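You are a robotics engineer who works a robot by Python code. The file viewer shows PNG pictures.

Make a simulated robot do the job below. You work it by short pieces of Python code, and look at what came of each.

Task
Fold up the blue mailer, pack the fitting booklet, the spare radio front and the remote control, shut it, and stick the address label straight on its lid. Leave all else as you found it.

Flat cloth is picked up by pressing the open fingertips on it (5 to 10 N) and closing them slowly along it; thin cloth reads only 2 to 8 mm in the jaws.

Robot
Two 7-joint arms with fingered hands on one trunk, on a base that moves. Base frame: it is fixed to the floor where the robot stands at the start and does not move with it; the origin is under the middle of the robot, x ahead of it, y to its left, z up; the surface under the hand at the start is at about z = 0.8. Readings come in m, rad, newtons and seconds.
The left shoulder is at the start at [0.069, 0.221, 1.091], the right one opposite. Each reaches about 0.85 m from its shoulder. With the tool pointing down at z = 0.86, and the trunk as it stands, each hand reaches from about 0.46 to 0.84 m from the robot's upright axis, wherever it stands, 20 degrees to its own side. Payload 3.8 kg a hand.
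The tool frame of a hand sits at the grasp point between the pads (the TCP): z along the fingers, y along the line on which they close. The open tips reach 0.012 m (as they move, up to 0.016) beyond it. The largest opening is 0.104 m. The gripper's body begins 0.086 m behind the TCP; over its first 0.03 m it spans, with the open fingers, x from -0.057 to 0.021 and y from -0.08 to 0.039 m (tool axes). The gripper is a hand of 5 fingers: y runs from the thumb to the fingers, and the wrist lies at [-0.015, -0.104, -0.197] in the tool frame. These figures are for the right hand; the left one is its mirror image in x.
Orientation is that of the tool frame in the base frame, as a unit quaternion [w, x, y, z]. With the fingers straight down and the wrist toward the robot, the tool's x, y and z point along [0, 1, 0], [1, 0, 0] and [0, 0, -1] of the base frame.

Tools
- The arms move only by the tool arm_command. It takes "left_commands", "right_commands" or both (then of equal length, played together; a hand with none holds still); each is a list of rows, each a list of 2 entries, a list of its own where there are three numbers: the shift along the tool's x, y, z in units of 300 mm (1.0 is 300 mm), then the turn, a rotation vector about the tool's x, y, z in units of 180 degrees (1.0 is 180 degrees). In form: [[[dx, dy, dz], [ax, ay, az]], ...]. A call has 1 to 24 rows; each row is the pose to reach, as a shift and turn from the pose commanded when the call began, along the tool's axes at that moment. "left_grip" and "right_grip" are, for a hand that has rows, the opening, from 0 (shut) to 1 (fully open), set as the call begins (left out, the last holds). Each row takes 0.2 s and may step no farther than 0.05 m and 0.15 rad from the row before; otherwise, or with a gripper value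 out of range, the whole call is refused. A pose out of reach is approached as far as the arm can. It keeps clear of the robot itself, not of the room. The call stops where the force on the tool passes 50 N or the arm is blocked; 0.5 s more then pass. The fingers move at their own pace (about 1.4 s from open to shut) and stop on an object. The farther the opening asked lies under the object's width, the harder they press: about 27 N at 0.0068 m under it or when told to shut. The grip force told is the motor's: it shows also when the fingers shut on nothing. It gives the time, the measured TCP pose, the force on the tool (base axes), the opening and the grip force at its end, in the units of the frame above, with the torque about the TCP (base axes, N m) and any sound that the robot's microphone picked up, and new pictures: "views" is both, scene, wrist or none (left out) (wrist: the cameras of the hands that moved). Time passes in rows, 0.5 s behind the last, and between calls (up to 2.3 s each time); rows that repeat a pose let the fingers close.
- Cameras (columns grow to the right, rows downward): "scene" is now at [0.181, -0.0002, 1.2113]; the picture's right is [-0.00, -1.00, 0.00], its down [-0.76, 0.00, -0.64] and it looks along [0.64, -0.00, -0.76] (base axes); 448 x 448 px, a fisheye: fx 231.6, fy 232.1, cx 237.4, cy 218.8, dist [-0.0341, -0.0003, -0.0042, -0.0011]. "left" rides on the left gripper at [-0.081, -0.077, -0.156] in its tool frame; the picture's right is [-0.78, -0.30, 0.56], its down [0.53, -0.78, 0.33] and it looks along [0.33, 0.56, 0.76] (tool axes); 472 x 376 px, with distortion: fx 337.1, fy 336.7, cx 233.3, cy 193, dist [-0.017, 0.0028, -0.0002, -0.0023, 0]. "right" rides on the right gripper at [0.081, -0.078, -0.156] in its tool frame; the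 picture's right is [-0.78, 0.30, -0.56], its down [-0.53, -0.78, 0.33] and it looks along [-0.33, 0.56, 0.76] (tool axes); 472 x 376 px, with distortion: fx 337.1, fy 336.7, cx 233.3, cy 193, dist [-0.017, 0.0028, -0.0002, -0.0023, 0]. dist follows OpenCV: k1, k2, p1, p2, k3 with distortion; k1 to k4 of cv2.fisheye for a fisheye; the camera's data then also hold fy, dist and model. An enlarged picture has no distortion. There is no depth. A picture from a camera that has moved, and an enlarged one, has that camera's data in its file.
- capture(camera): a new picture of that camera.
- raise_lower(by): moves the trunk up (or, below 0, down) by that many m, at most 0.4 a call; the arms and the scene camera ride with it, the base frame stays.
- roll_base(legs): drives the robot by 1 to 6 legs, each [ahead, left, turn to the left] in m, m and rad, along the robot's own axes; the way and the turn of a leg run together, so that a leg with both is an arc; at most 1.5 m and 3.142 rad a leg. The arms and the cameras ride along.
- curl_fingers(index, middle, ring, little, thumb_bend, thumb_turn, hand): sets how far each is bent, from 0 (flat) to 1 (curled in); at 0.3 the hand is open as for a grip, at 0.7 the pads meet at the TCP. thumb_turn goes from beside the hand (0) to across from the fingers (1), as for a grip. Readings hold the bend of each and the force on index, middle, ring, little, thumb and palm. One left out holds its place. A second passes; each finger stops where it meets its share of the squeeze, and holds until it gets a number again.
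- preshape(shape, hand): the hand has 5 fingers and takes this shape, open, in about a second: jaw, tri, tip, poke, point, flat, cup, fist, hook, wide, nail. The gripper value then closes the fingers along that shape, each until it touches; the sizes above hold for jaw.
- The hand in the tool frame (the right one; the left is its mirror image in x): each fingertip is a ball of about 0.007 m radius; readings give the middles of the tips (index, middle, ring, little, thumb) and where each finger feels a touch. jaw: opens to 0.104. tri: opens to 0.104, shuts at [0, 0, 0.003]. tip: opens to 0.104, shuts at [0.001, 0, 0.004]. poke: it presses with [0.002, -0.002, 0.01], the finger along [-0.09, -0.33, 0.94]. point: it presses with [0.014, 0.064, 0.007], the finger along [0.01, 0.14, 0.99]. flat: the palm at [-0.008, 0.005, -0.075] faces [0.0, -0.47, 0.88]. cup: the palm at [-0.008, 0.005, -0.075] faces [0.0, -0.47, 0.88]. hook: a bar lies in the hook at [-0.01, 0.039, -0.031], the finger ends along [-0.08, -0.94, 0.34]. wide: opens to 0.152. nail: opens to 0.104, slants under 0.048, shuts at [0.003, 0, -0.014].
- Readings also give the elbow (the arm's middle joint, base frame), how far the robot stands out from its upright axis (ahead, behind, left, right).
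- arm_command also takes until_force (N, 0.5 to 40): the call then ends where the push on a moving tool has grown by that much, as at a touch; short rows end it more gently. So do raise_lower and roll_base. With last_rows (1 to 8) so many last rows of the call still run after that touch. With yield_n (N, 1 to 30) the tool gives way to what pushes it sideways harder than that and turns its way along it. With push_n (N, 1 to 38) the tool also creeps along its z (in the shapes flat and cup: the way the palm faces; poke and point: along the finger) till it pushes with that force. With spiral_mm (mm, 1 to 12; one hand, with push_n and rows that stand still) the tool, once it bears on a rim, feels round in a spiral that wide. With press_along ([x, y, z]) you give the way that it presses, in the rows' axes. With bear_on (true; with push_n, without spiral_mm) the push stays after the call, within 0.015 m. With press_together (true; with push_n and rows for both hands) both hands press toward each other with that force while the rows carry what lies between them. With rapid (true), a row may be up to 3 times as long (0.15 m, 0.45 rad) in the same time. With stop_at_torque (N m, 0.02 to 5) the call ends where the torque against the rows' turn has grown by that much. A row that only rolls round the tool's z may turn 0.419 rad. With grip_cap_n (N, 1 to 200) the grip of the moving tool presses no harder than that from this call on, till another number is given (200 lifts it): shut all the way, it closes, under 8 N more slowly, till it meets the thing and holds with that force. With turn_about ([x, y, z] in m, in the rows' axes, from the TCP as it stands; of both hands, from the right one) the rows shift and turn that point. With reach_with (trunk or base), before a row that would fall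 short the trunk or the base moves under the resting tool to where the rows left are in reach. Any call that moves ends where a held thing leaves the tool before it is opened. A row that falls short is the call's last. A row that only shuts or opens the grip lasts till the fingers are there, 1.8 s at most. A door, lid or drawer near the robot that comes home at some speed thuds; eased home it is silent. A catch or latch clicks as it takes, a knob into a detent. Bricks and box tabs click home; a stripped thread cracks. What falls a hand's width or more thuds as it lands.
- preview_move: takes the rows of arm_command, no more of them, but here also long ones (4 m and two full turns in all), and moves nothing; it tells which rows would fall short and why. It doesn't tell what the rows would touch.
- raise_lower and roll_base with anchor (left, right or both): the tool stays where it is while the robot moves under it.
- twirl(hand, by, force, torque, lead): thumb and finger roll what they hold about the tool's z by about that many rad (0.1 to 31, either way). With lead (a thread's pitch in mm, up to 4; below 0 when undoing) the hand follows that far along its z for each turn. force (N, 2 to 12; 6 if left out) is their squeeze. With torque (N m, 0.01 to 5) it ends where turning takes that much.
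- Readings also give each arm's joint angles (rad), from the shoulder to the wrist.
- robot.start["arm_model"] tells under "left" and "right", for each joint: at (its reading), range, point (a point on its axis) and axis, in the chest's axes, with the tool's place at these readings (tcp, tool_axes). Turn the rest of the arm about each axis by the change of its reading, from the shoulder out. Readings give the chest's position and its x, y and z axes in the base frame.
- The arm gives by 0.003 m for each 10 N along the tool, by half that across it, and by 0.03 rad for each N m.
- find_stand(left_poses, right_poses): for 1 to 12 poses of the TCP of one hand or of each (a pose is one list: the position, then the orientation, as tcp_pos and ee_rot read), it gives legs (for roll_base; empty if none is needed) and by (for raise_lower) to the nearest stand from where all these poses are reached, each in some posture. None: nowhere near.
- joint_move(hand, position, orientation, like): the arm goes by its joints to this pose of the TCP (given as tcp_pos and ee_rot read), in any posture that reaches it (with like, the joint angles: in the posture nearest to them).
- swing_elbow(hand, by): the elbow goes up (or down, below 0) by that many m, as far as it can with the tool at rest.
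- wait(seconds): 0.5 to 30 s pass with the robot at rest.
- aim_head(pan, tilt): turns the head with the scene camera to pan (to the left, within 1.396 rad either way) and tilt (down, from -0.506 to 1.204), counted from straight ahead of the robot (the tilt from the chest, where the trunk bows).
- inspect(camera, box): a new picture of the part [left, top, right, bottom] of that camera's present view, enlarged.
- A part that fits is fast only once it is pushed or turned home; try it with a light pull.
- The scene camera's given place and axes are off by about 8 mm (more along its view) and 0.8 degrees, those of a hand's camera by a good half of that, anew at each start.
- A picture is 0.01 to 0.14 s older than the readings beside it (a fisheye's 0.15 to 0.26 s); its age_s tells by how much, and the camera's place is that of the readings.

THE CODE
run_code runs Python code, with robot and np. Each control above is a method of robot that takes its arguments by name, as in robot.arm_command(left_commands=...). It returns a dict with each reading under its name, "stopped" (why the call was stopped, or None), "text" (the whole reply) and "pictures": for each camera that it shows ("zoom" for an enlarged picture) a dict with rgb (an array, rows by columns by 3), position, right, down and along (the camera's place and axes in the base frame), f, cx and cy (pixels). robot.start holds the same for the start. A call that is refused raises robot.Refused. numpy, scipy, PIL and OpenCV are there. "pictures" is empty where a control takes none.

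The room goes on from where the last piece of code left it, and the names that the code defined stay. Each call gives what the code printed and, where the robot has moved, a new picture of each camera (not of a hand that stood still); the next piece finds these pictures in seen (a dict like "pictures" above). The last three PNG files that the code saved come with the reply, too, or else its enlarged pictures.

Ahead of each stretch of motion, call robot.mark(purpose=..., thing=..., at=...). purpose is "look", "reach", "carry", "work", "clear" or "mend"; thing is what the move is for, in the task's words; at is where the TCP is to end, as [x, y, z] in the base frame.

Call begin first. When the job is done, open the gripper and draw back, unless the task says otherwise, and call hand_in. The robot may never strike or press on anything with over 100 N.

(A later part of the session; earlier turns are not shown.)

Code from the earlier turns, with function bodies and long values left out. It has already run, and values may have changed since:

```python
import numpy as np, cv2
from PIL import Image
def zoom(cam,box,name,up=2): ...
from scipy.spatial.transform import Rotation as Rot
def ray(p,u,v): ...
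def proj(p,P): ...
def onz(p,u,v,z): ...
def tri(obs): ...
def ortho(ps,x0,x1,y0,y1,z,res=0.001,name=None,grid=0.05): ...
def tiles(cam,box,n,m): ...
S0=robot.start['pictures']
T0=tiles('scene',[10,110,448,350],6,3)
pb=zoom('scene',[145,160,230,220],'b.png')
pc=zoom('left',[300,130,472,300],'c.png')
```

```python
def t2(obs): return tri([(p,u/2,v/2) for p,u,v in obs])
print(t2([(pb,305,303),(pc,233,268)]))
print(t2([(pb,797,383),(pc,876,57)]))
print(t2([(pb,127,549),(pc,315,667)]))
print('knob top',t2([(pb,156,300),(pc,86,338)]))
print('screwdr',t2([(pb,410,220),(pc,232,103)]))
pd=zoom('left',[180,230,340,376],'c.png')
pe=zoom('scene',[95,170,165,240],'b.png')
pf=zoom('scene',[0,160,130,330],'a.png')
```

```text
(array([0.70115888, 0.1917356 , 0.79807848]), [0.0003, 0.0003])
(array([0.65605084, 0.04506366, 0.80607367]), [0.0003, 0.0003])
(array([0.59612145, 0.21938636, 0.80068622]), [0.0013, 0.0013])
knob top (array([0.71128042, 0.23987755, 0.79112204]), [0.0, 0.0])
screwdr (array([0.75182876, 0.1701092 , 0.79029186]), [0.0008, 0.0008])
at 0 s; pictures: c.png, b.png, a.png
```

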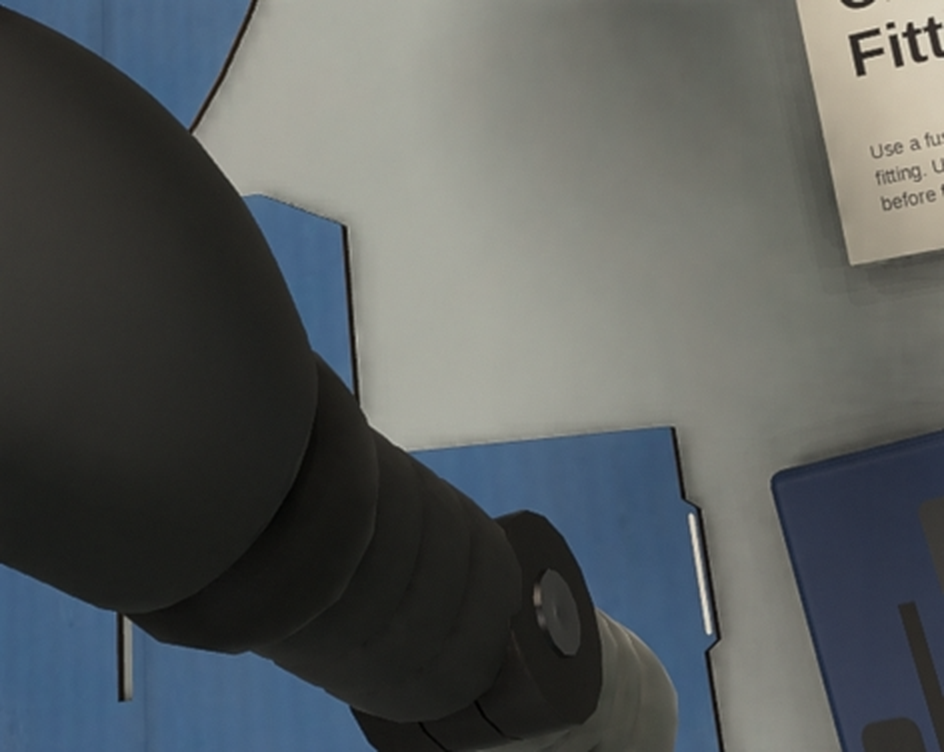

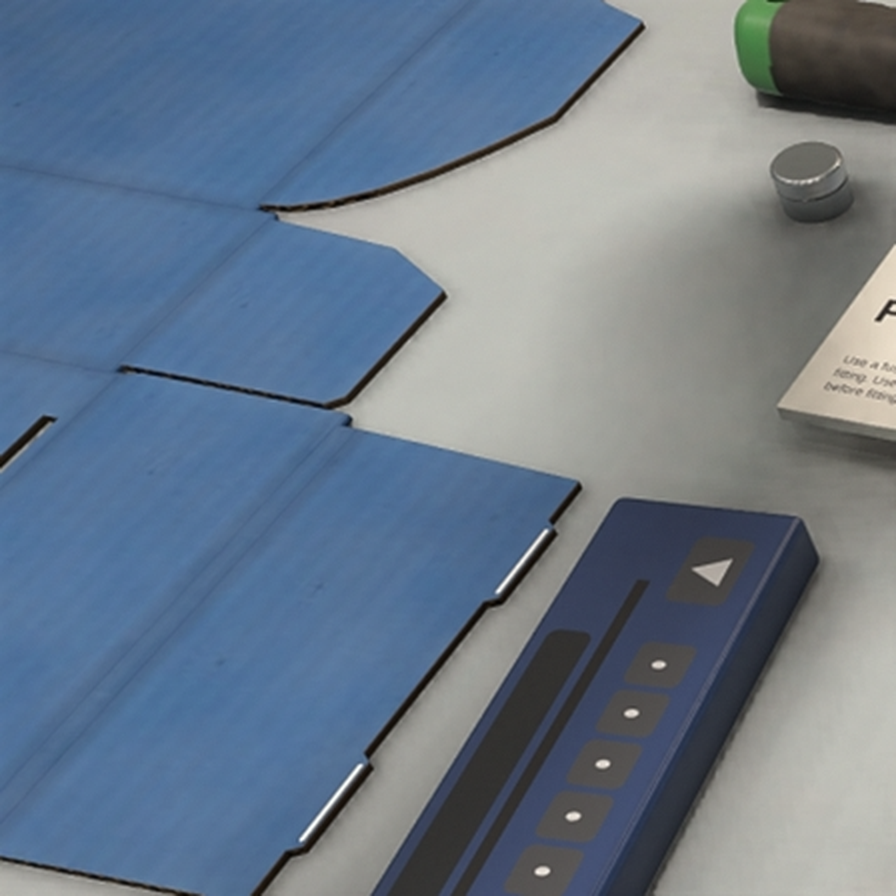

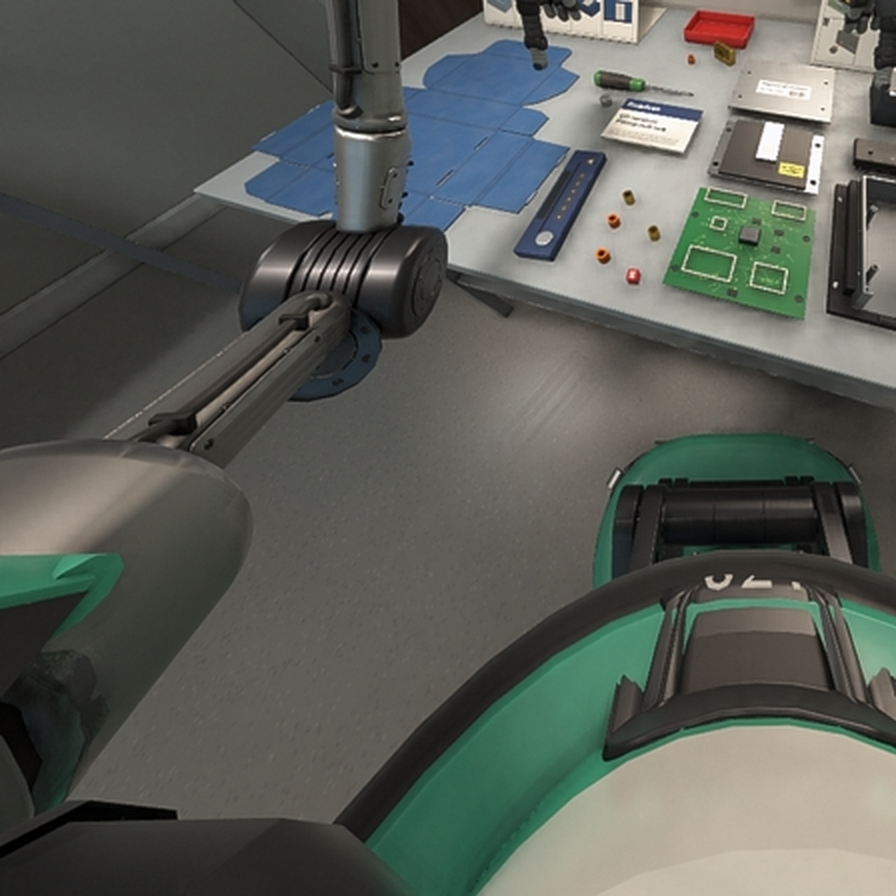

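```python
print('flap corner',t2([(pe,579,484),(pd,673,428)]))
print('ear corner',t2([(pe,444,293),(pd,343,227)]))
print('front corner',t2([(pe,620,499),(pd,774,474)]))
print('slot',t2([(pe,52,420),(pd,118,615)]))
robot.mark(purpose='look',thing='blue mailer and the floor beside the table',at=[0.582,0.216,1.007])
r=robot.aim_head(pan=0.9,tilt=0.7)
print(r['text'])
S1=r['pictures']['scene']
Image.fromarray(S1['rgb']).resize((896,896),Image.LANCZOS).save('a.png')
ortho([S1],-0.8,1.5,-0.2,2.3,0.0,res=0.003,name='b.png',grid=0.25)
```

```text
flap corner (array([0.58719608, 0.27691357, 0.78105462]), [0.0014, 0.0014])
ear corner (array([0.67060493, 0.34378479, 0.77533725]), [0.0012, 0.0012])
front corner (array([0.56696963, 0.25452195, 0.79677497]), [0.0013, 0.0013])
slot (array([0.60351619, 0.42590359, 0.79158649]), [0.0057, 0.0057])
t: 1.6
left_tcp_pos: [0.5819, 0.2159, 1.0072]
left_ee_rot: [0.0, 0.707, 0.707, 0.0]
left_ft_force: [-0.3, 1.0, 0.1]
left_torque: [-0.04, -0.01, 0.02]
left_finger_gap: 0.1032
left_gripper_force: 0.1
left_shape: jaw
left_bend: [0.3, 0.3, 0.3, 0.3, 0.3, 0.97]
left_finger forces: [0.0, 0.0, 0.0, 0.0, 0.0, 0.0]
left_fingertips: [[-0.0057, 0.0578, 0.0032], [0.0108, 0.0585, 0.004], [0.0284, 0.0593, -0.0001], [0.0431, 0.0569, -0.0194], [0.0, -0.0584, 0.0018]]
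left_joint angles: [1.094, 0.347, -0.213, 1.838, 0.421, -1.981, 0.312]
left_elbow: [0.3014, 0.3142, 0.9396]
right_tcp_pos: [0.5322, -0.1532, 1.0094]
right_ee_rot: [0.001, 0.707, 0.707, 0.0]
right_ft_force: [0.3, -0.2, -0.4]
right_torque: [-0.01, 0.0, 0.02]
right_finger_gap: 0.1037
right_gripper_force: 0.1
right_shape: jaw
right_bend: [0.3, 0.3, 0.3, 0.3, 0.3, 0.97]
right_finger forces: [0.1, 0.0, 0.0, 0.0, 0.0, 0.0]
right_fingertips: [[0.0059, 0.0577, 0.0027], [-0.0108, 0.0592, 0.0037], [-0.0284, 0.0596, -0.0002], [-0.0432, 0.0568, -0.0185], [0.0, -0.0591, 0.0016]]
right_joint angles: [1.176, 0.504, -0.485, 2.023, 0.656, -2.007, 0.693]
right_elbow: [0.2992, -0.3494, 0.9616]
trunk travel left (down, up): [-0.175, 0.281]
robot x, y, heading: [-0.0031, -0.0003, -0.0]
stands out: [0.658, 0.32, 0.382, 0.424]
chest position: [0.0293, -0.0011, 1.0991]
chest axes: [[0.9785, 0.0, -0.2062], [0.0, 1.0, 0.0], [0.2062, 0.0, 0.9785]]
head pan, tilt: [0.901, 0.7]
at 2 s; pictures: scene, a.png, b.png
```

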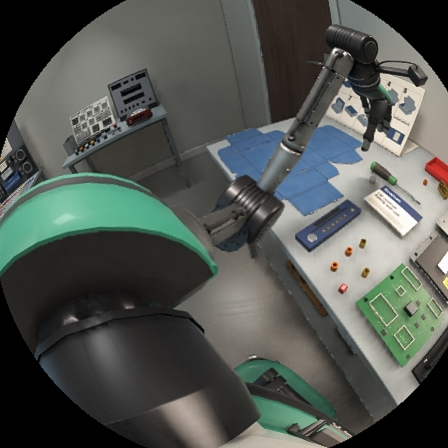

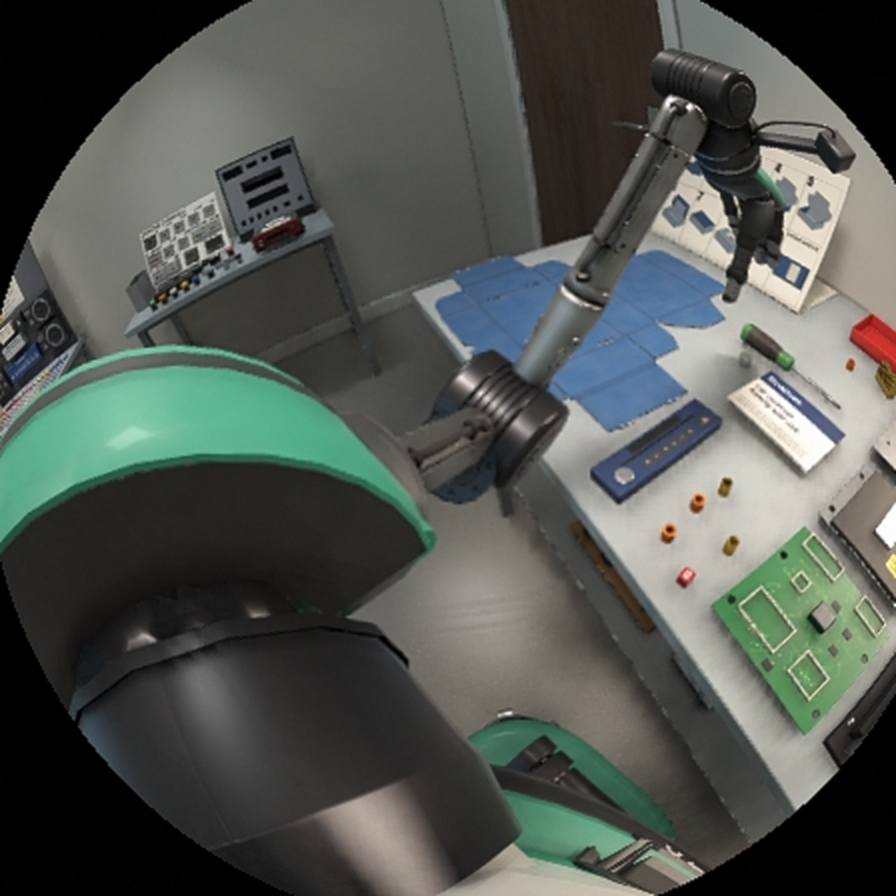

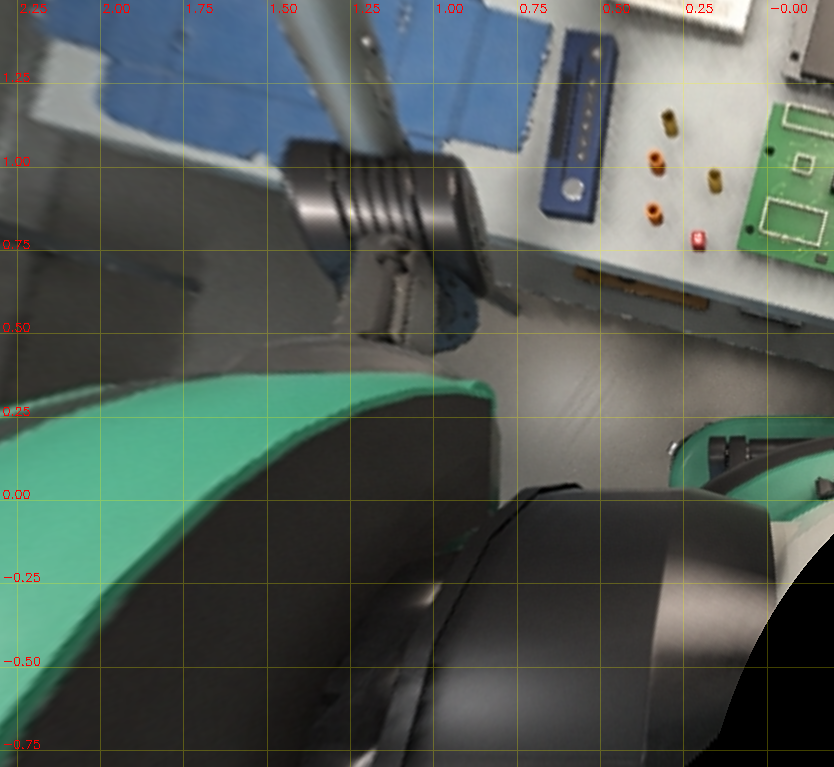

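```python
pa=zoom('scene',[195,180,295,280],'a.png')
print({a:b for a,b in S1.items() if a!='rgb'})
print(tri([(pf,330/2,398/2),(S1,452/2,502/2)]))
print(tri([(pf,507/2,316/2),(S1,507/2,515/2)]))
print(onz(S1,376/2,375/2,0))
```

```text
{'position': array([0.1442, 0.0729, 1.2155]), 'right': array([ 0.7671, -0.6208, -0.1617]), 'down': array([-0.5489, -0.5047, -0.6663]), 'along': array([ 0.3321,  0.5999, -0.7279]), 'f': 231.6, 'cx': 237.4, 'cy': 218.8, 'fy': 232.1, 'dist': array([-0.0341, -0.0003, -0.0042, -0.0011]), 'model': 'fisheye', 'age_s': 0.203}
(array([0.20976899, 0.24625099, 0.96067658]), [0.0028, 0.0028])
(array([0.46898673, 0.59831602, 0.25609068]), [0.0066, 0.0066])
[0.63063752 1.70261452 0.        ]
at 2 s; pictures: a.png
```

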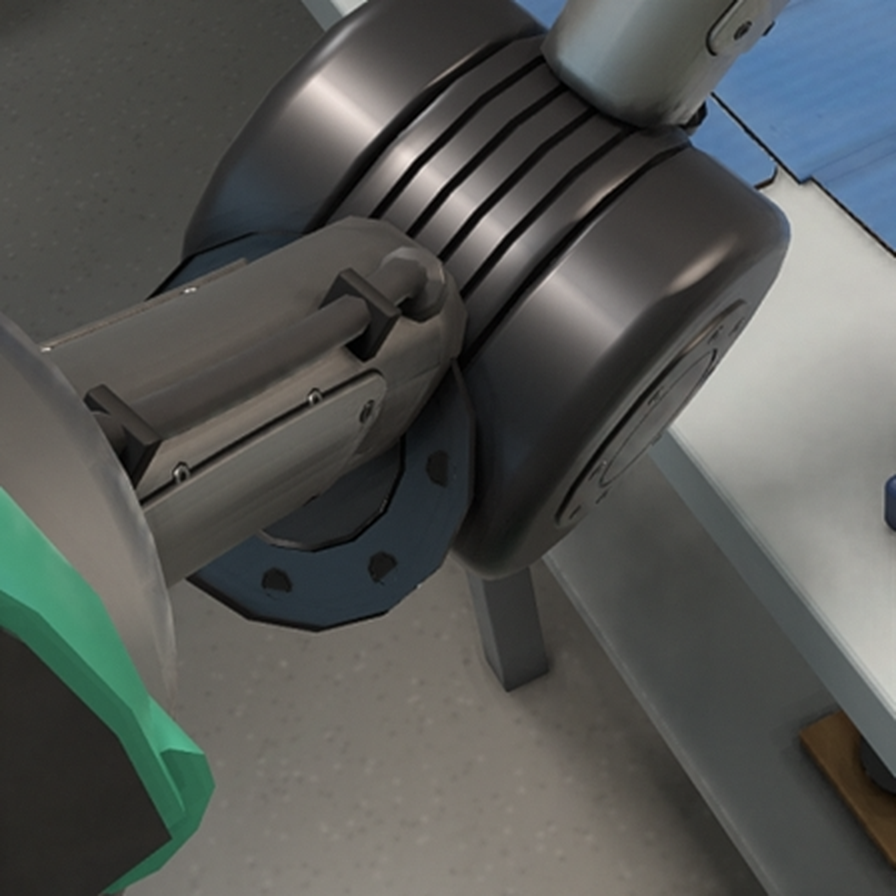

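```python
T1=tiles('scene',[200,110,380,250],3,2)
ortho([S0['scene']]+T0,0.3,1.05,0.1,0.95,0.778,name='a.png')
ortho([S1]+T1,0.3,1.05,0.1,0.95,0.778,name='b.png')
```

```text
at 2 s; pictures: a.png, b.png
```

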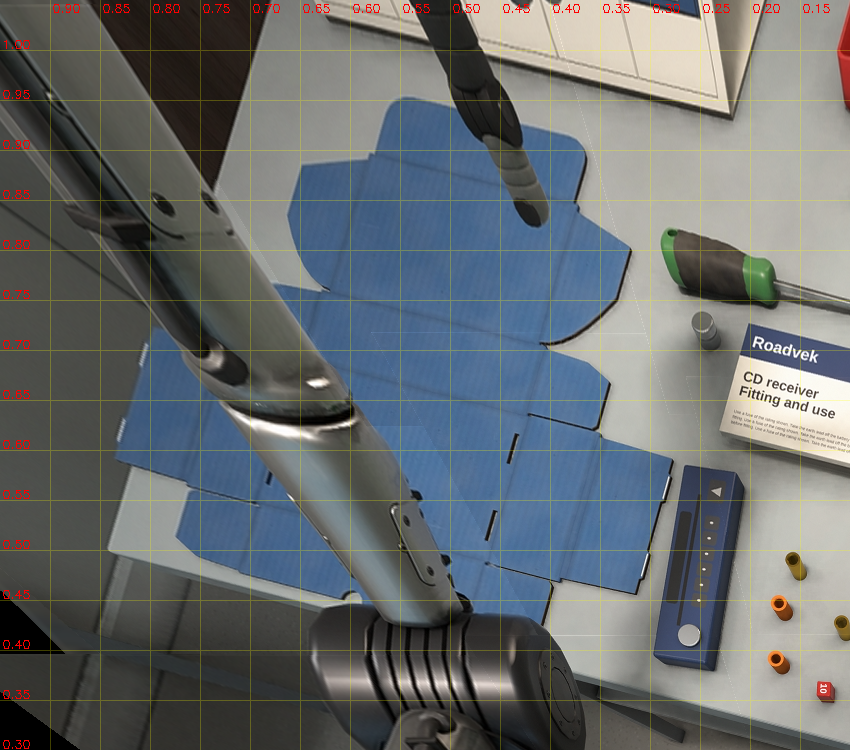

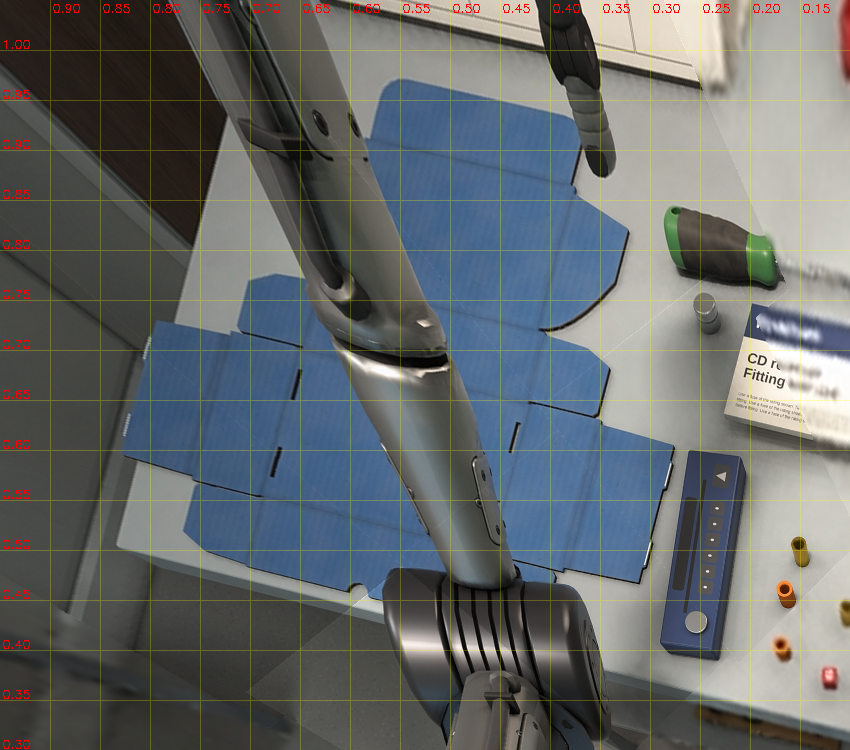

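```python
def pose_of(r): return np.array(r['robot x, y, heading'])
def leg_to(cur,tgt):
    x,y,h=cur; d=np.array(tgt[:2])-np.array([x,y]); ph=tgt[2]-h
    c,s=np.cos(h),np.sin(h); dl=np.array([c*d[0]+s*d[1],-s*d[0]+c*d[1]])
    if abs(ph)>1e-4:
        M=np.array([[np.sin(ph),-(1-np.cos(ph))],[1-np.cos(ph),np.sin(ph)]])/ph
        dl=np.linalg.solve(M,dl)
    return [float(dl[0]),float(dl[1]),float(ph)]
robot.mark(purpose='reach',thing='blue mailer',at=[0.64,0.76,1.007])
lg=leg_to(pose_of(r),[0.03,0.70,-0.253]); print(lg)
r=robot.roll_base(legs=[lg])
print(r['stopped'],pose_of(r))
r=robot.aim_head(pan=0.0,tilt=0.68)
print(r['text'])
S2=r['pictures']['scene']
T2=tiles('scene',[60,100,400,320],4,3)
ortho([S2]+T2,0.3,1.05,0.1,0.95,0.778,name='a.png')
```

```text
[-0.055664696801037264, 0.7007477003091743, -0.253]
None [ 0.0435  0.7112 -0.283 ]
t: 7.5
left_tcp_pos: [0.6648, 0.7538, 1.006]
left_ee_rot: [0.0, 0.799, 0.601, 0.0]
left_ft_force: [-0.4, 0.0, -0.3]
left_torque: [0.04, 0.01, 0.0]
left_finger_gap: 0.1032
left_gripper_force: 0.1
left_shape: jaw
left_bend: [0.3, 0.3, 0.3, 0.3, 0.3, 0.97]
left_finger forces: [0.0, 0.0, 0.0, 0.0, 0.0, 0.1]
left_fingertips: [[-0.0057, 0.0578, 0.0032], [0.0108, 0.0585, 0.004], [0.0284, 0.0593, -0.0001], [0.0431, 0.0569, -0.0194], [0.0, -0.0584, 0.0018]]
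left_joint angles: [1.094, 0.347, -0.213, 1.84, 0.421, -1.983, 0.312]
left_elbow: [0.4229, 0.9301, 0.9389]
right_tcp_pos: [0.5145, 0.4144, 1.0083]
right_ee_rot: [0.0, 0.8, 0.6, 0.0]
right_ft_force: [-0.2, -0.3, 0.5]
right_torque: [0.02, 0.0, 0.02]
right_finger_gap: 0.1037
right_gripper_force: 0.0
right_shape: jaw
right_bend: [0.3, 0.3, 0.3, 0.3, 0.3, 0.97]
right_finger forces: [0.0, 0.1, 0.0, 0.0, 0.1, 0.0]
right_fingertips: [[0.0059, 0.0577, 0.0027], [-0.0108, 0.0592, 0.0037], [-0.0284, 0.0596, -0.0002], [-0.0432, 0.0568, -0.0185], [0.0, -0.0591, 0.0016]]
right_joint angles: [1.176, 0.504, -0.485, 2.023, 0.658, -2.007, 0.693]
right_elbow: [0.236, 0.288, 0.9652]
trunk travel left (down, up): [-0.175, 0.281]
robot x, y, heading: [0.0435, 0.7111, -0.283]
stands out: [0.658, 0.322, 0.382, 0.424]
chest position: [0.0751, 0.7002, 1.0998]
chest axes: [[0.9397, -0.2728, -0.2062], [0.2788, 0.9603, 0.0], [0.198, -0.0575, 0.9785]]
head pan, tilt: [-0.002, 0.681]
at 8 s; pictures: scene, right, left, a.png
```

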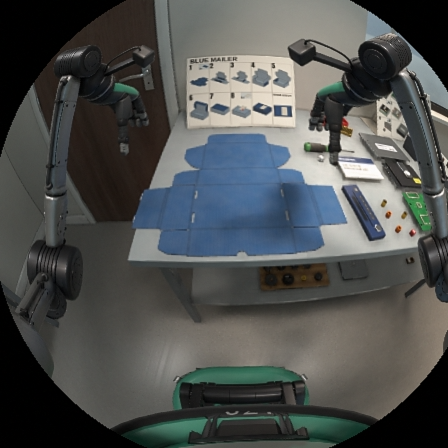

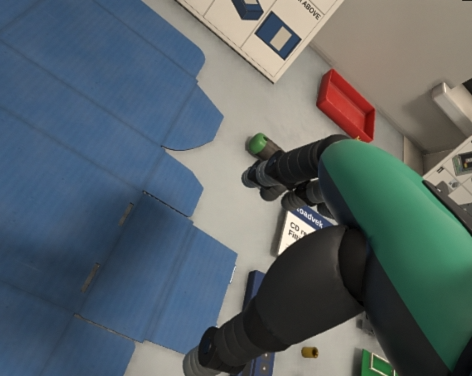

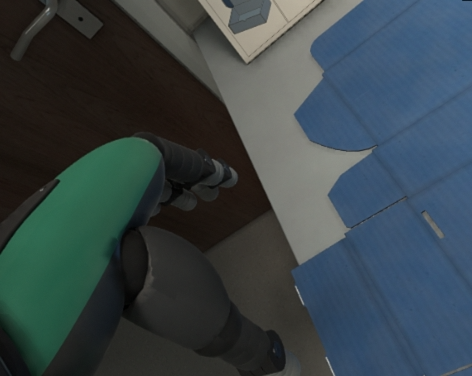

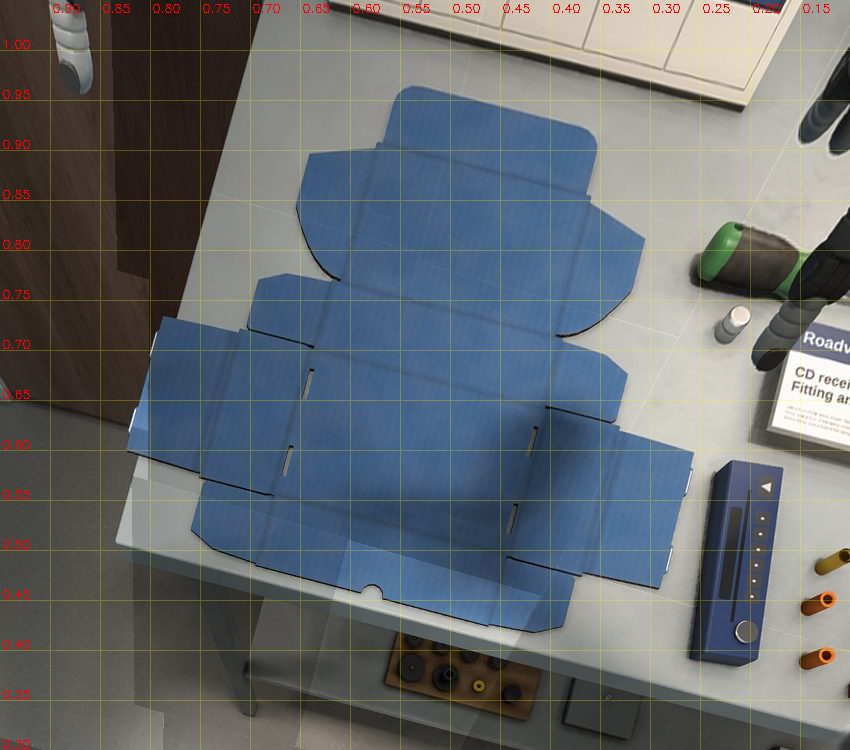

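```python
L2=seen['left']; R2=seen['right']
TL2=tiles('left',[230,0,472,376],2,3)
TR2=tiles('right',[0,0,330,376],3,3)
p=zoom('scene',[185,55,245,130],'a.png')
p=zoom('scene',[235,55,300,130],'b.png')
TH=np.radians(-14.6); O=np.array([0.597,0.552,0.0])
RT=Rot.from_euler('z',TH).as_matrix()
def W(p): return O+RT@np.asarray(p,float)
def Tm(P): return RT.T@(np.asarray(P,float)-O)
def camT(p):
    q=dict(p); q['position']=Tm(p['position'])
    for k in('right','down','along'): q[k]=RT.T@np.array(p[k])
    return q
a=ortho([camT(p) for p in TL2],-0.2,0.42,0.0,0.35,0.78,res=0.0007)
b=ortho([camT(p) for p in TR2],-0.2,0.42,-0.42,0.0,0.78,res=0.0007)
Image.fromarray(np.hstack([a,b])).save('c.png')
```

```text
at 8 s; pictures: a.png, b.png, c.png
```

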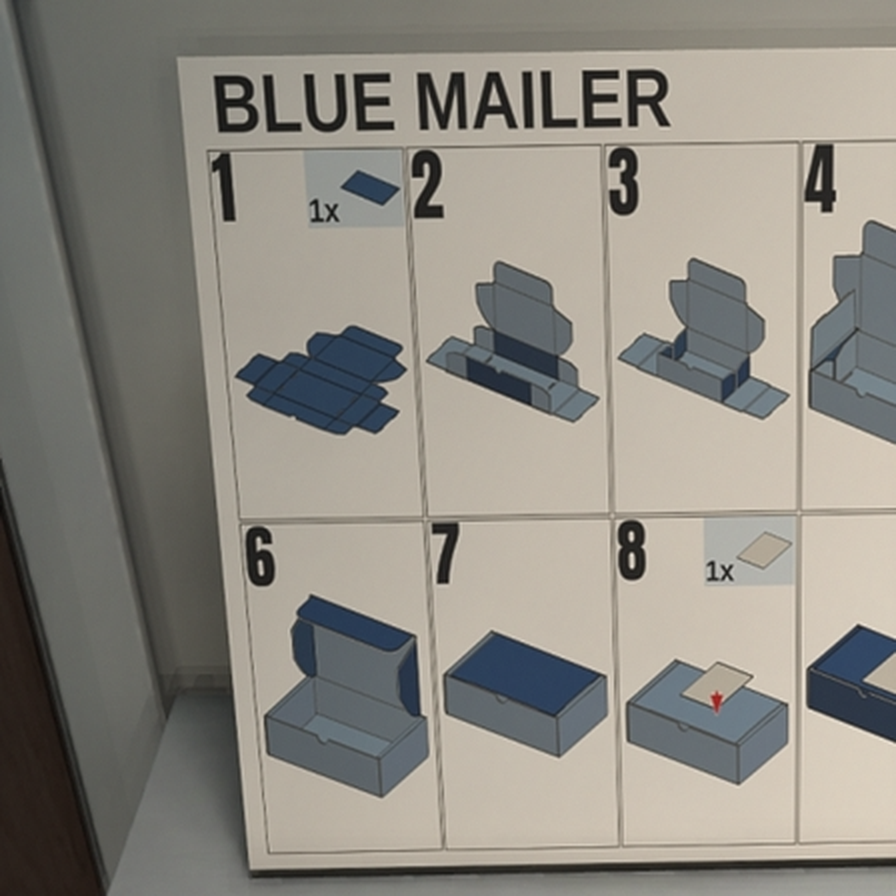

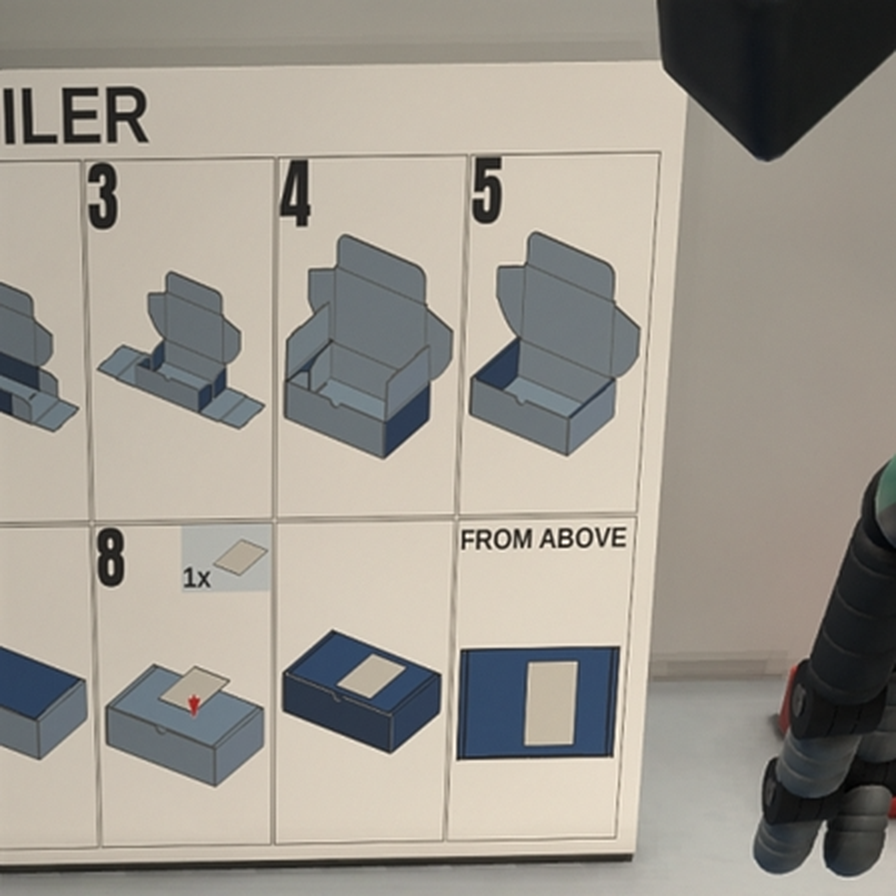

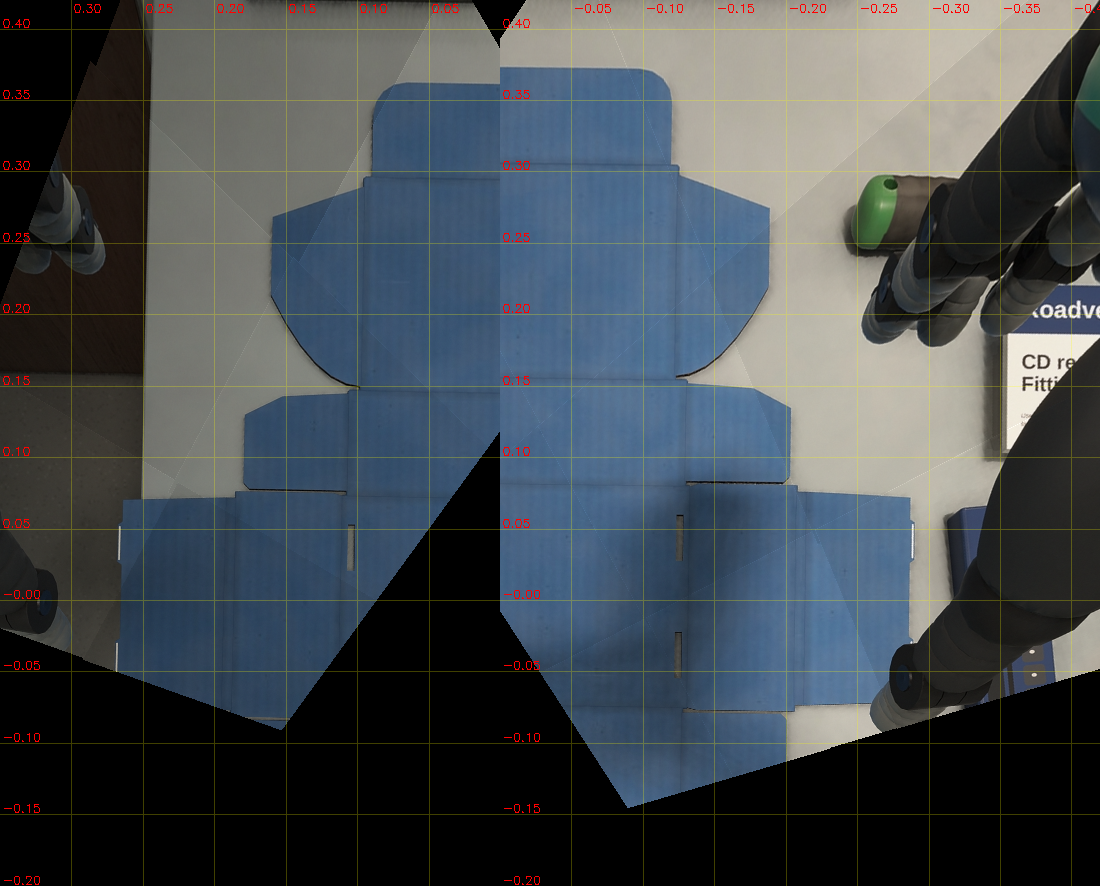

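```python
RES=0.0005; BX=(-0.2,0.42,-0.36,0.32)
views={'S0':('scene',[S0['scene']]+T0),'S1':('scene',[S1]+T1),'S2':('scene',[S2]+T2),'L0':('left',[S0['left'],pd]),'L2':('left',[L2]+TL2),'R2':('right',[R2]+TR2)}
orth={k:ortho([camT(p) for p in v[1]],*BX,0.78,res=RES,grid=0) for k,v in views.items()}
def px2T(c,r_): return np.array([BX[1]-r_*RES,BX[3]-c*RES])
def T2px(x,y): return np.array([(BX[3]-y)/RES,(BX[1]-x)/RES])
Image.fromarray(orth['S2']).save('a.png')
def blue(im):
    f=im.astype(np.float32); 
    b=(f[...,2]-f[...,0])/(f.sum(-1)+20)
    return cv2.GaussianBlur(np.clip((b-0.04)/0.1,0,1),(0,0),1.2)
Image.fromarray((np.hstack([blue(orth['S2']),blue(orth['L2'])])[::2,::2]*255).astype(np.uint8)).save('b.png')
```

```text
at 8 s; pictures: a.png, b.png
```

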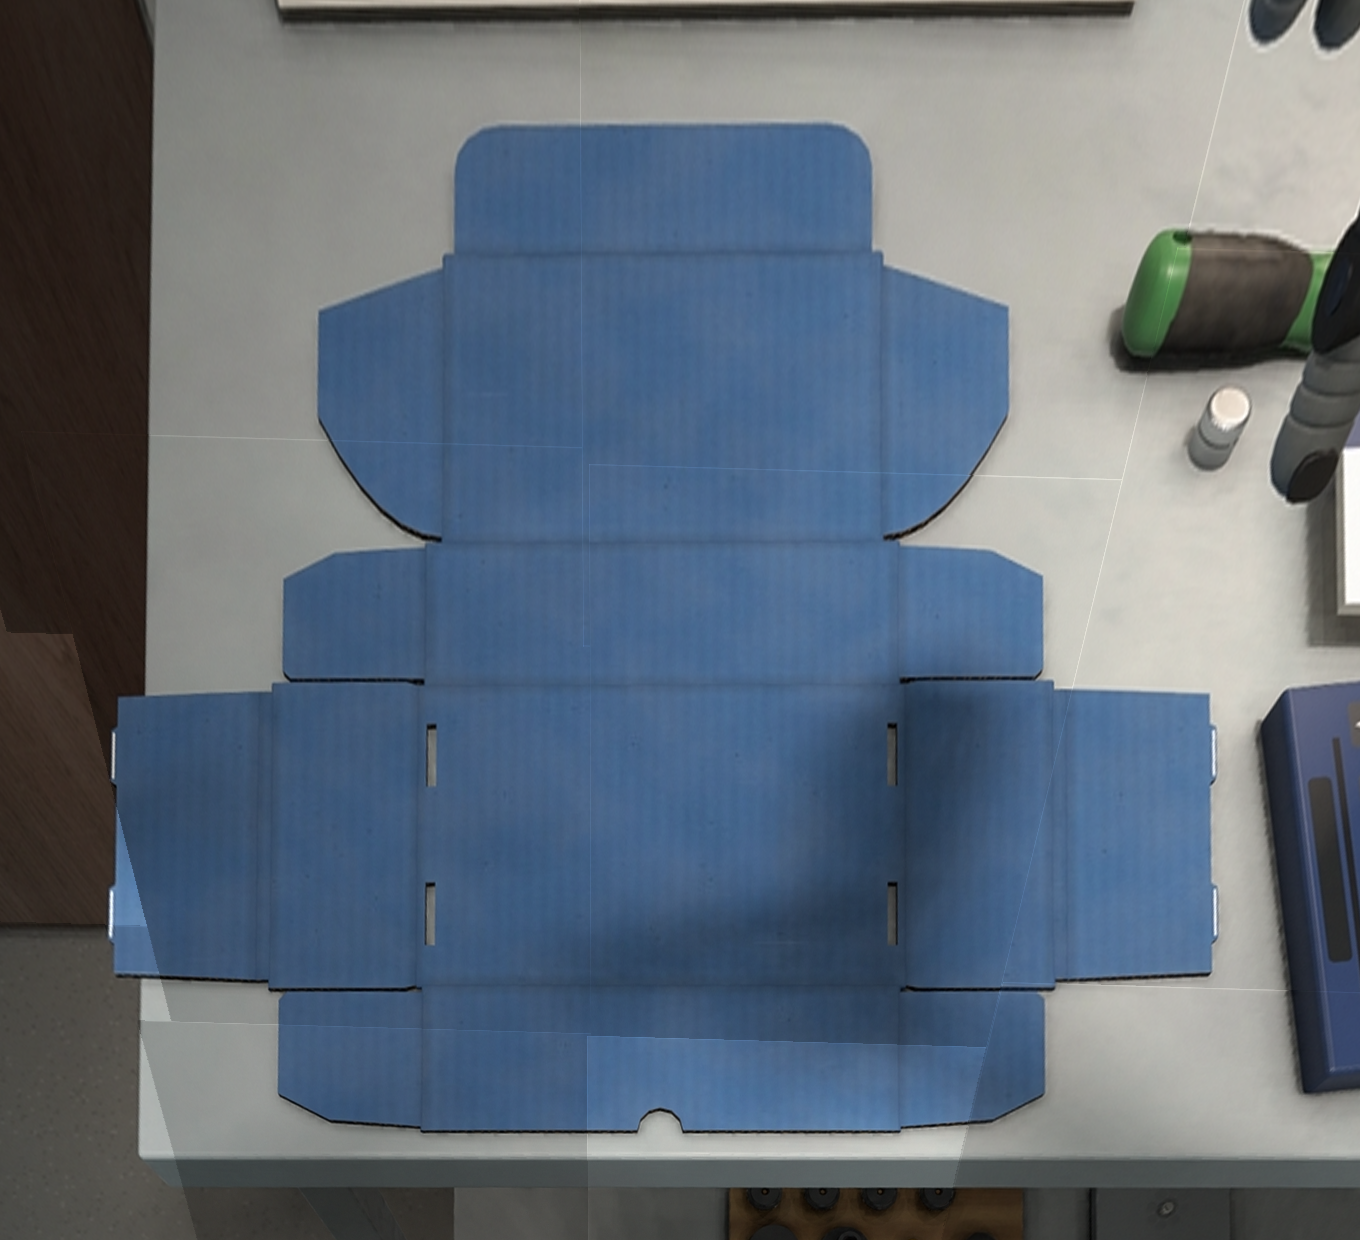

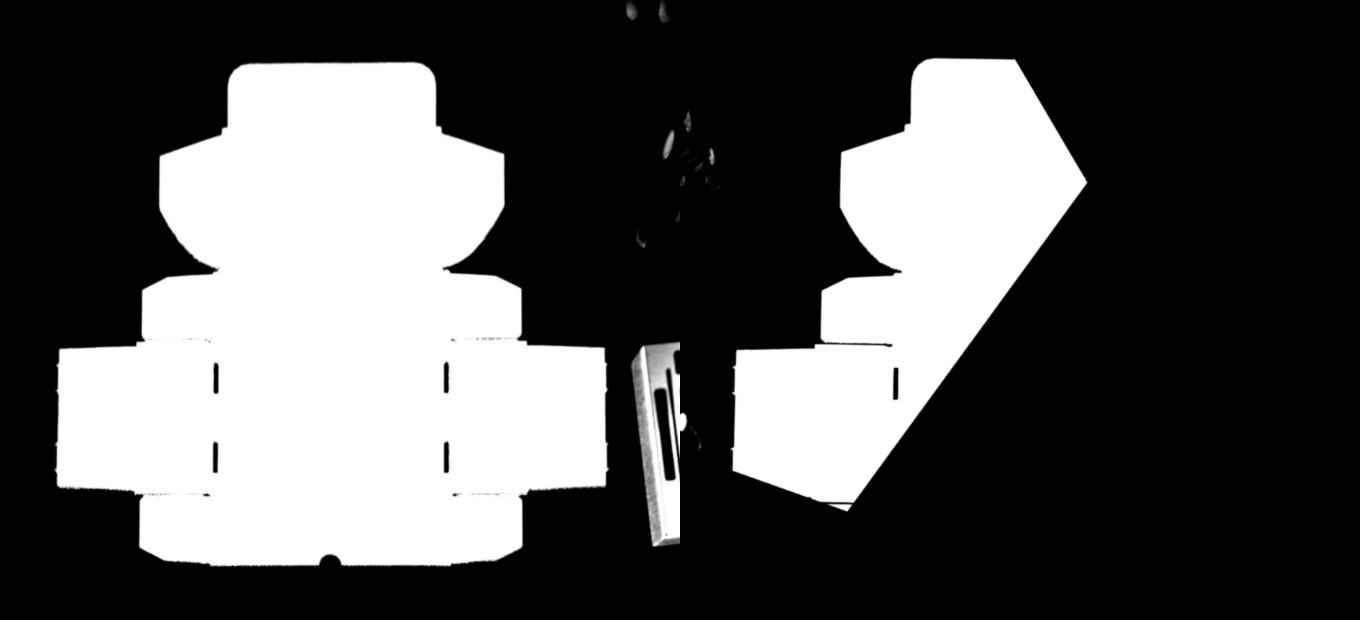

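```python
from scipy.optimize import least_squares
feat=[(319,311),(444,258),(470,135),(858,133),(882,256),(1008,307),(1008,413),(319,418),(284,578),(1042,576),(118,697),(1210,694),(115,974),(1211,972),(431,755),(892,755),(430,913),(892,913),(660,1112),(279,1094),(1044,1094),(275,686),(1050,684),(430,542),(895,541)]
B={k:blue(v) for k,v in orth.items()}
obs=[]
for fi,(c,r_) in enumerate(feat):
    h=40
    tpl=B['S2'][r_-h:r_+h,c-h:c+h]
    for k in views:
        if k=='S2': cc,rr,sc=c,r_,1
        else:
            s=44
            r0,c0=max(r_-h-s,0),max(c-h-s,0)
            win=B[k][r0:r_+h+s,c0:c+h+s]
            m=cv2.matchTemplate(win,tpl,cv2.TM_CCOEFF_NORMED)
            _,sc,_,loc=cv2.minMaxLoc(m); cc=c0+loc[0]+h; rr=r0+loc[1]+h
            pat=orth[k][rr-h:rr+h,cc-h:cc+h]
            if (pat.sum(-1)==0).mean()>0.02: sc=0
        if sc>0.9:
            xy=px2T(cc,rr); P=W([xy[0],xy[1],0.78]); p=views[k][1][0]
            Rc=np.stack([p['right'],p['down'],p['along']],1)
            d=np.linalg.solve(Rc,P-p['position']); d/=np.linalg.norm(d)
            obs.append((fi,k,d))
from collections import Counter
print(Counter(o[1] for o in obs))
cams=['scene','left','right']
def corr(p,x):
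    Rc=np.stack([p['right'],p['down'],p['along']],1)
    return p['position']+Rc@x[:3], Rc@Rot.from_rotvec(x[3:]).as_matrix()
def resid(x):
    z=x[18]; pts=x[19:].reshape(-1,2); out=[]
    for fi,k,d in obs:
        ci=cams.index(views[k][0]); o,Rc=corr(views[k][1][0],x[ci*6:ci*6+6])
        w=Rc@d; P=o+w*(z-o[2])/w[2]
        out+=list((Tm(P)[:2]-pts[fi])/0.001)
    for ci,(sp,sr) in enumerate([(0.006,0.009),(0.003,0.005),(0.003,0.005)]):
        out+=list(x[ci*6:ci*6+3]/sp)+list(x[ci*6+3:ci*6+6]/sr)
    return np.array(out)
x0=np.r_[np.zeros(18),0.78,np.array([px2T(*f) for f in feat]).ravel()]
sol=least_squares(resid,x0,loss='soft_l1')
np.set_printoptions(precision=4,suppress=True,linewidth=150)
print(sol.x[:18].reshape(3,6),sol.x[18]); print(np.abs(resid(sol.x)[:-18]).mean(),np.abs(resid(sol.x)[:-18]).max())
print(sol.x[19:].reshape(-1,2))
```

```text
Counter({'S2': 25, 'S0': 22, 'S1': 21, 'R2': 10, 'L2': 9, 'L0': 9})
[[-0.0062  0.0051  0.0008  0.0172  0.0027  0.0114]
 [ 0.0036 -0.0015 -0.0078 -0.0001 -0.0199  0.0092]
 [-0.0047  0.0002 -0.0038  0.0005 -0.0004  0.002 ]] 0.7944371440122584
3.675017576604544 31.56493456901184
[[ 0.2585  0.1607]
 [ 0.2855  0.0976]
 [ 0.3482  0.0847]
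 [ 0.3468 -0.1102]
 [ 0.2834 -0.118 ]
 [ 0.2567 -0.1789]
 [ 0.2033 -0.1768]
 [ 0.2054  0.1601]
 [ 0.1268  0.178 ]
 [ 0.1227 -0.1933]
 [ 0.0674  0.262 ]
 [ 0.0623 -0.2746]
 [-0.0698  0.2608]
 [-0.076  -0.2704]
 [ 0.037   0.1071]
 [ 0.0338 -0.1181]
 [-0.0414  0.1073]
 [-0.0446 -0.117 ]
 [-0.141  -0.0042]
 [-0.1299  0.1806]
 [-0.1289 -0.1908]
 [ 0.0716  0.1819]
 [ 0.0675 -0.1959]
 [ 0.1407  0.1045]
 [ 0.1396 -0.1218]]
at 8 s; pictures: none, as the robot has not moved
```

```python
for k in views:
    print(k,[(fi,tuple(np.round((Tm((lambda o,Rc:o+(Rc@d)*(0.78-o[2])/(Rc@d)[2])(*corr(views[k][1][0],np.zeros(6))))[:2]-px2T(*feat[fi]))*1000).astype(int).tolist())) for fi,kk,d in obs if kk==k])
```

```text
S0 [(0, (-13, 1)), (1, (-12, 2)), (2, (-12, 2)), (3, (16, -2)), (4, (-12, 6)), (5, (-11, 10)), (6, (-9, 11)), (7, (-13, 2)), (9, (9, -9)), (10, (-13, 4)), (11, (11, -4)), (12, (-12, 6)), (13, (-11, 20)), (14, (-2, 17)), (15, (-10, 14)), (17, (-11, 15)), (19, (-11, 9)), (20, (19, -5)), (21, (21, -11)), (22, (-11, 14)), (23, (-12, 4)), (24, (-11, 11))]
S1 [(2, (4, 11)), (3, (9, -15)), (4, (5, 14)), (5, (6, 16)), (6, (4, 17)), (8, (-3, 7)), (9, (2, 17)), (10, (19, 17)), (11, (2, 20)), (12, (-5, 1)), (13, (0, 20)), (14, (-3, 9)), (15, (0, 15)), (16, (-3, 9)), (18, (-2, 12)), (19, (-4, 4)), (20, (5, 17)), (21, (-4, 5)), (22, (2, 17)), (23, (-17, -17)), (24, (3, 16))]
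S2 [(0, (0, 0)), (1, (0, 0)), (2, (0, 0)), (3, (0, 0)), (4, (0, 0)), (5, (0, 0)), (6, (0, 0)), (7, (0, 0)), (8, (0, 0)), (9, (0, 0)), (10, (0, 0)), (11, (0, 0)), (12, (0, 0)), (13, (0, 0)), (14, (0, 0)), (15, (0, 0)), (16, (0, 0)), (17, (0, 0)), (18, (0, 0)), (19, (0, 0)), (20, (0, 0)), (21, (0, 0)), (22, (0, 0)), (23, (0, 0)), (24, (0, 0))]
L0 [(4, (19, -9)), (5, (21, -7)), (6, (-5, 15)), (9, (21, 9)), (11, (8, -4)), (15, (21, 11)), (21, (-22, -7)), (23, (-11, -7)), (24, (-22, -2))]
L2 [(0, (-9, 22)), (1, (3, -3)), (2, (6, -4)), (7, (1, -1)), (8, (21, 20)), (10, (-2, 3)), (14, (-5, 0)), (21, (-2, 1)), (23, (-1, -1))]
R2 [(3, (14, -4)), (4, (10, -4)), (5, (8, -5)), (6, (6, -4)), (9, (3, -2)), (11, (-1, -3)), (15, (1, 1)), (17, (-2, 1)), (22, (0, -1)), (24, (4, -2))]
at 8 s; pictures: none, as the robot has not moved
```

```python
bad={'S0':[3,9,11,14,20,21],'S1':[3,10,23,20],'L0':list(range(30)),'L2':[0,8],'R2':[],'S2':[]}
obs=[o for o in obs if o[0] not in bad[o[1]]]
sol=least_squares(resid,x0,loss='soft_l1')
print(sol.x[:18].reshape(3,6),sol.x[18]); e=resid(sol.x)[:-18];print(np.abs(e).mean(),np.abs(e).max())
for k in views: print(k,[(o[0],np.round(e[2*i:2*i+2],1).tolist()) for i,o in enumerate(obs) if o[1]==k])
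print(sol.x[19:].reshape(-1,2))
```

```text
[[-0.0047  0.0039  0.0018  0.0176  0.0019  0.0123]
 [-0.0006 -0.0024 -0.0005  0.0017 -0.0021 -0.0055]
 [-0.0034  0.001  -0.002   0.0019 -0.0018  0.0027]] 0.7962465613126777
0.2539958187657152 1.3473202736942191
S0 [(0, [-0.2, 0.2]), (1, [-0.1, -0.4]), (2, [-0.1, 0.4]), (4, [-0.3, -1.0]), (5, [0.2, 0.4]), (6, [1.3, 0.1]), (7, [-0.0, -0.2]), (10, [-0.8, 0.6]), (12, [-0.1, 0.1]), (13, [-0.0, 0.2]), (15, [0.3, 0.1]), (17, [0.3, -0.0]), (19, [0.0, -0.2]), (22, [0.2, -0.2]), (23, [-0.2, -0.8]), (24, [-0.2, 0.0])]
S1 [(2, [0.1, -0.1]), (4, [0.1, -0.1]), (5, [0.1, 0.3]), (6, [-0.3, 0.5]), (8, [-0.2, -0.1]), (9, [-0.1, -0.1]), (11, [0.3, 1.3]), (12, [-0.1, 0.1]), (13, [0.3, -0.2]), (14, [0.3, 0.4]), (15, [-0.2, -0.6]), (16, [0.0, 0.4]), (18, [-0.2, -0.4]), (19, [-0.1, -0.1]), (21, [-0.6, -0.5]), (22, [0.4, -0.1]), (24, [0.4, 0.0])]
S2 [(0, [0.2, -0.2]), (1, [0.1, 0.4]), (2, [0.2, 0.0]), (3, [0.2, -0.2]), (4, [0.3, 0.4]), (5, [-0.1, -0.3]), (6, [-0.2, -0.3]), (7, [0.4, 0.2]), (8, [0.2, 0.1]), (9, [-0.4, -0.1]), (10, [0.7, -0.7]), (11, [-0.3, -0.3]), (12, [0.2, -0.3]), (13, [-0.3, -0.0]), (14, [0.1, -0.4]), (15, [-0.5, 0.2]), (16, [-0.0, -0.4]), (17, [-0.5, 0.0]), (18, [0.2, 0.4]), (19, [0.1, 0.3]), (20, [0.0, -0.0]), (21, [0.1, 0.1]), (22, [-0.5, 0.3]), (23, [-0.0, 0.6]), (24, [-0.4, 0.0])]
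L0 []
L2 [(1, [0.0, 0.0]), (2, [-0.2, -0.4]), (7, [-0.4, -0.1]), (10, [0.0, 0.1]), (14, [-0.3, -0.0]), (21, [0.5, 0.3]), (23, [0.3, 0.1])]
R2 [(3, [-0.2, 0.2]), (4, [-0.1, 0.5]), (5, [-0.2, -0.3]), (6, [-0.3, -0.3]), (9, [0.5, 0.1]), (11, [0.0, -0.6]), (15, [0.4, 0.3]), (17, [0.2, -0.0]), (22, [-0.1, 0.0]), (24, [0.2, -0.1])]
[[ 0.2598  0.1582]
 [ 0.2854  0.096 ]
 [ 0.3474  0.0831]
 [ 0.3443 -0.1075]
 [ 0.2819 -0.1188]
 [ 0.2553 -0.1791]
 [ 0.2023 -0.1782]
 [ 0.2056  0.158 ]
 [ 0.126   0.1756]
 [ 0.121  -0.1934]
 [ 0.0676  0.2578]
 [ 0.061  -0.2731]
 [-0.0688  0.2588]
 [-0.0755 -0.2708]
 [ 0.0369  0.1048]
 [ 0.0337 -0.1194]
 [-0.041   0.1058]
 [-0.044  -0.1181]
 [-0.1403 -0.0053]
 [-0.1287  0.1788]
 [-0.1339 -0.1895]
 [ 0.0724  0.1802]
 [ 0.0675 -0.1965]
 [ 0.1429  0.1036]
 [ 0.1397 -0.1225]]
at 8 s; pictures: none, as the robot has not moved
```

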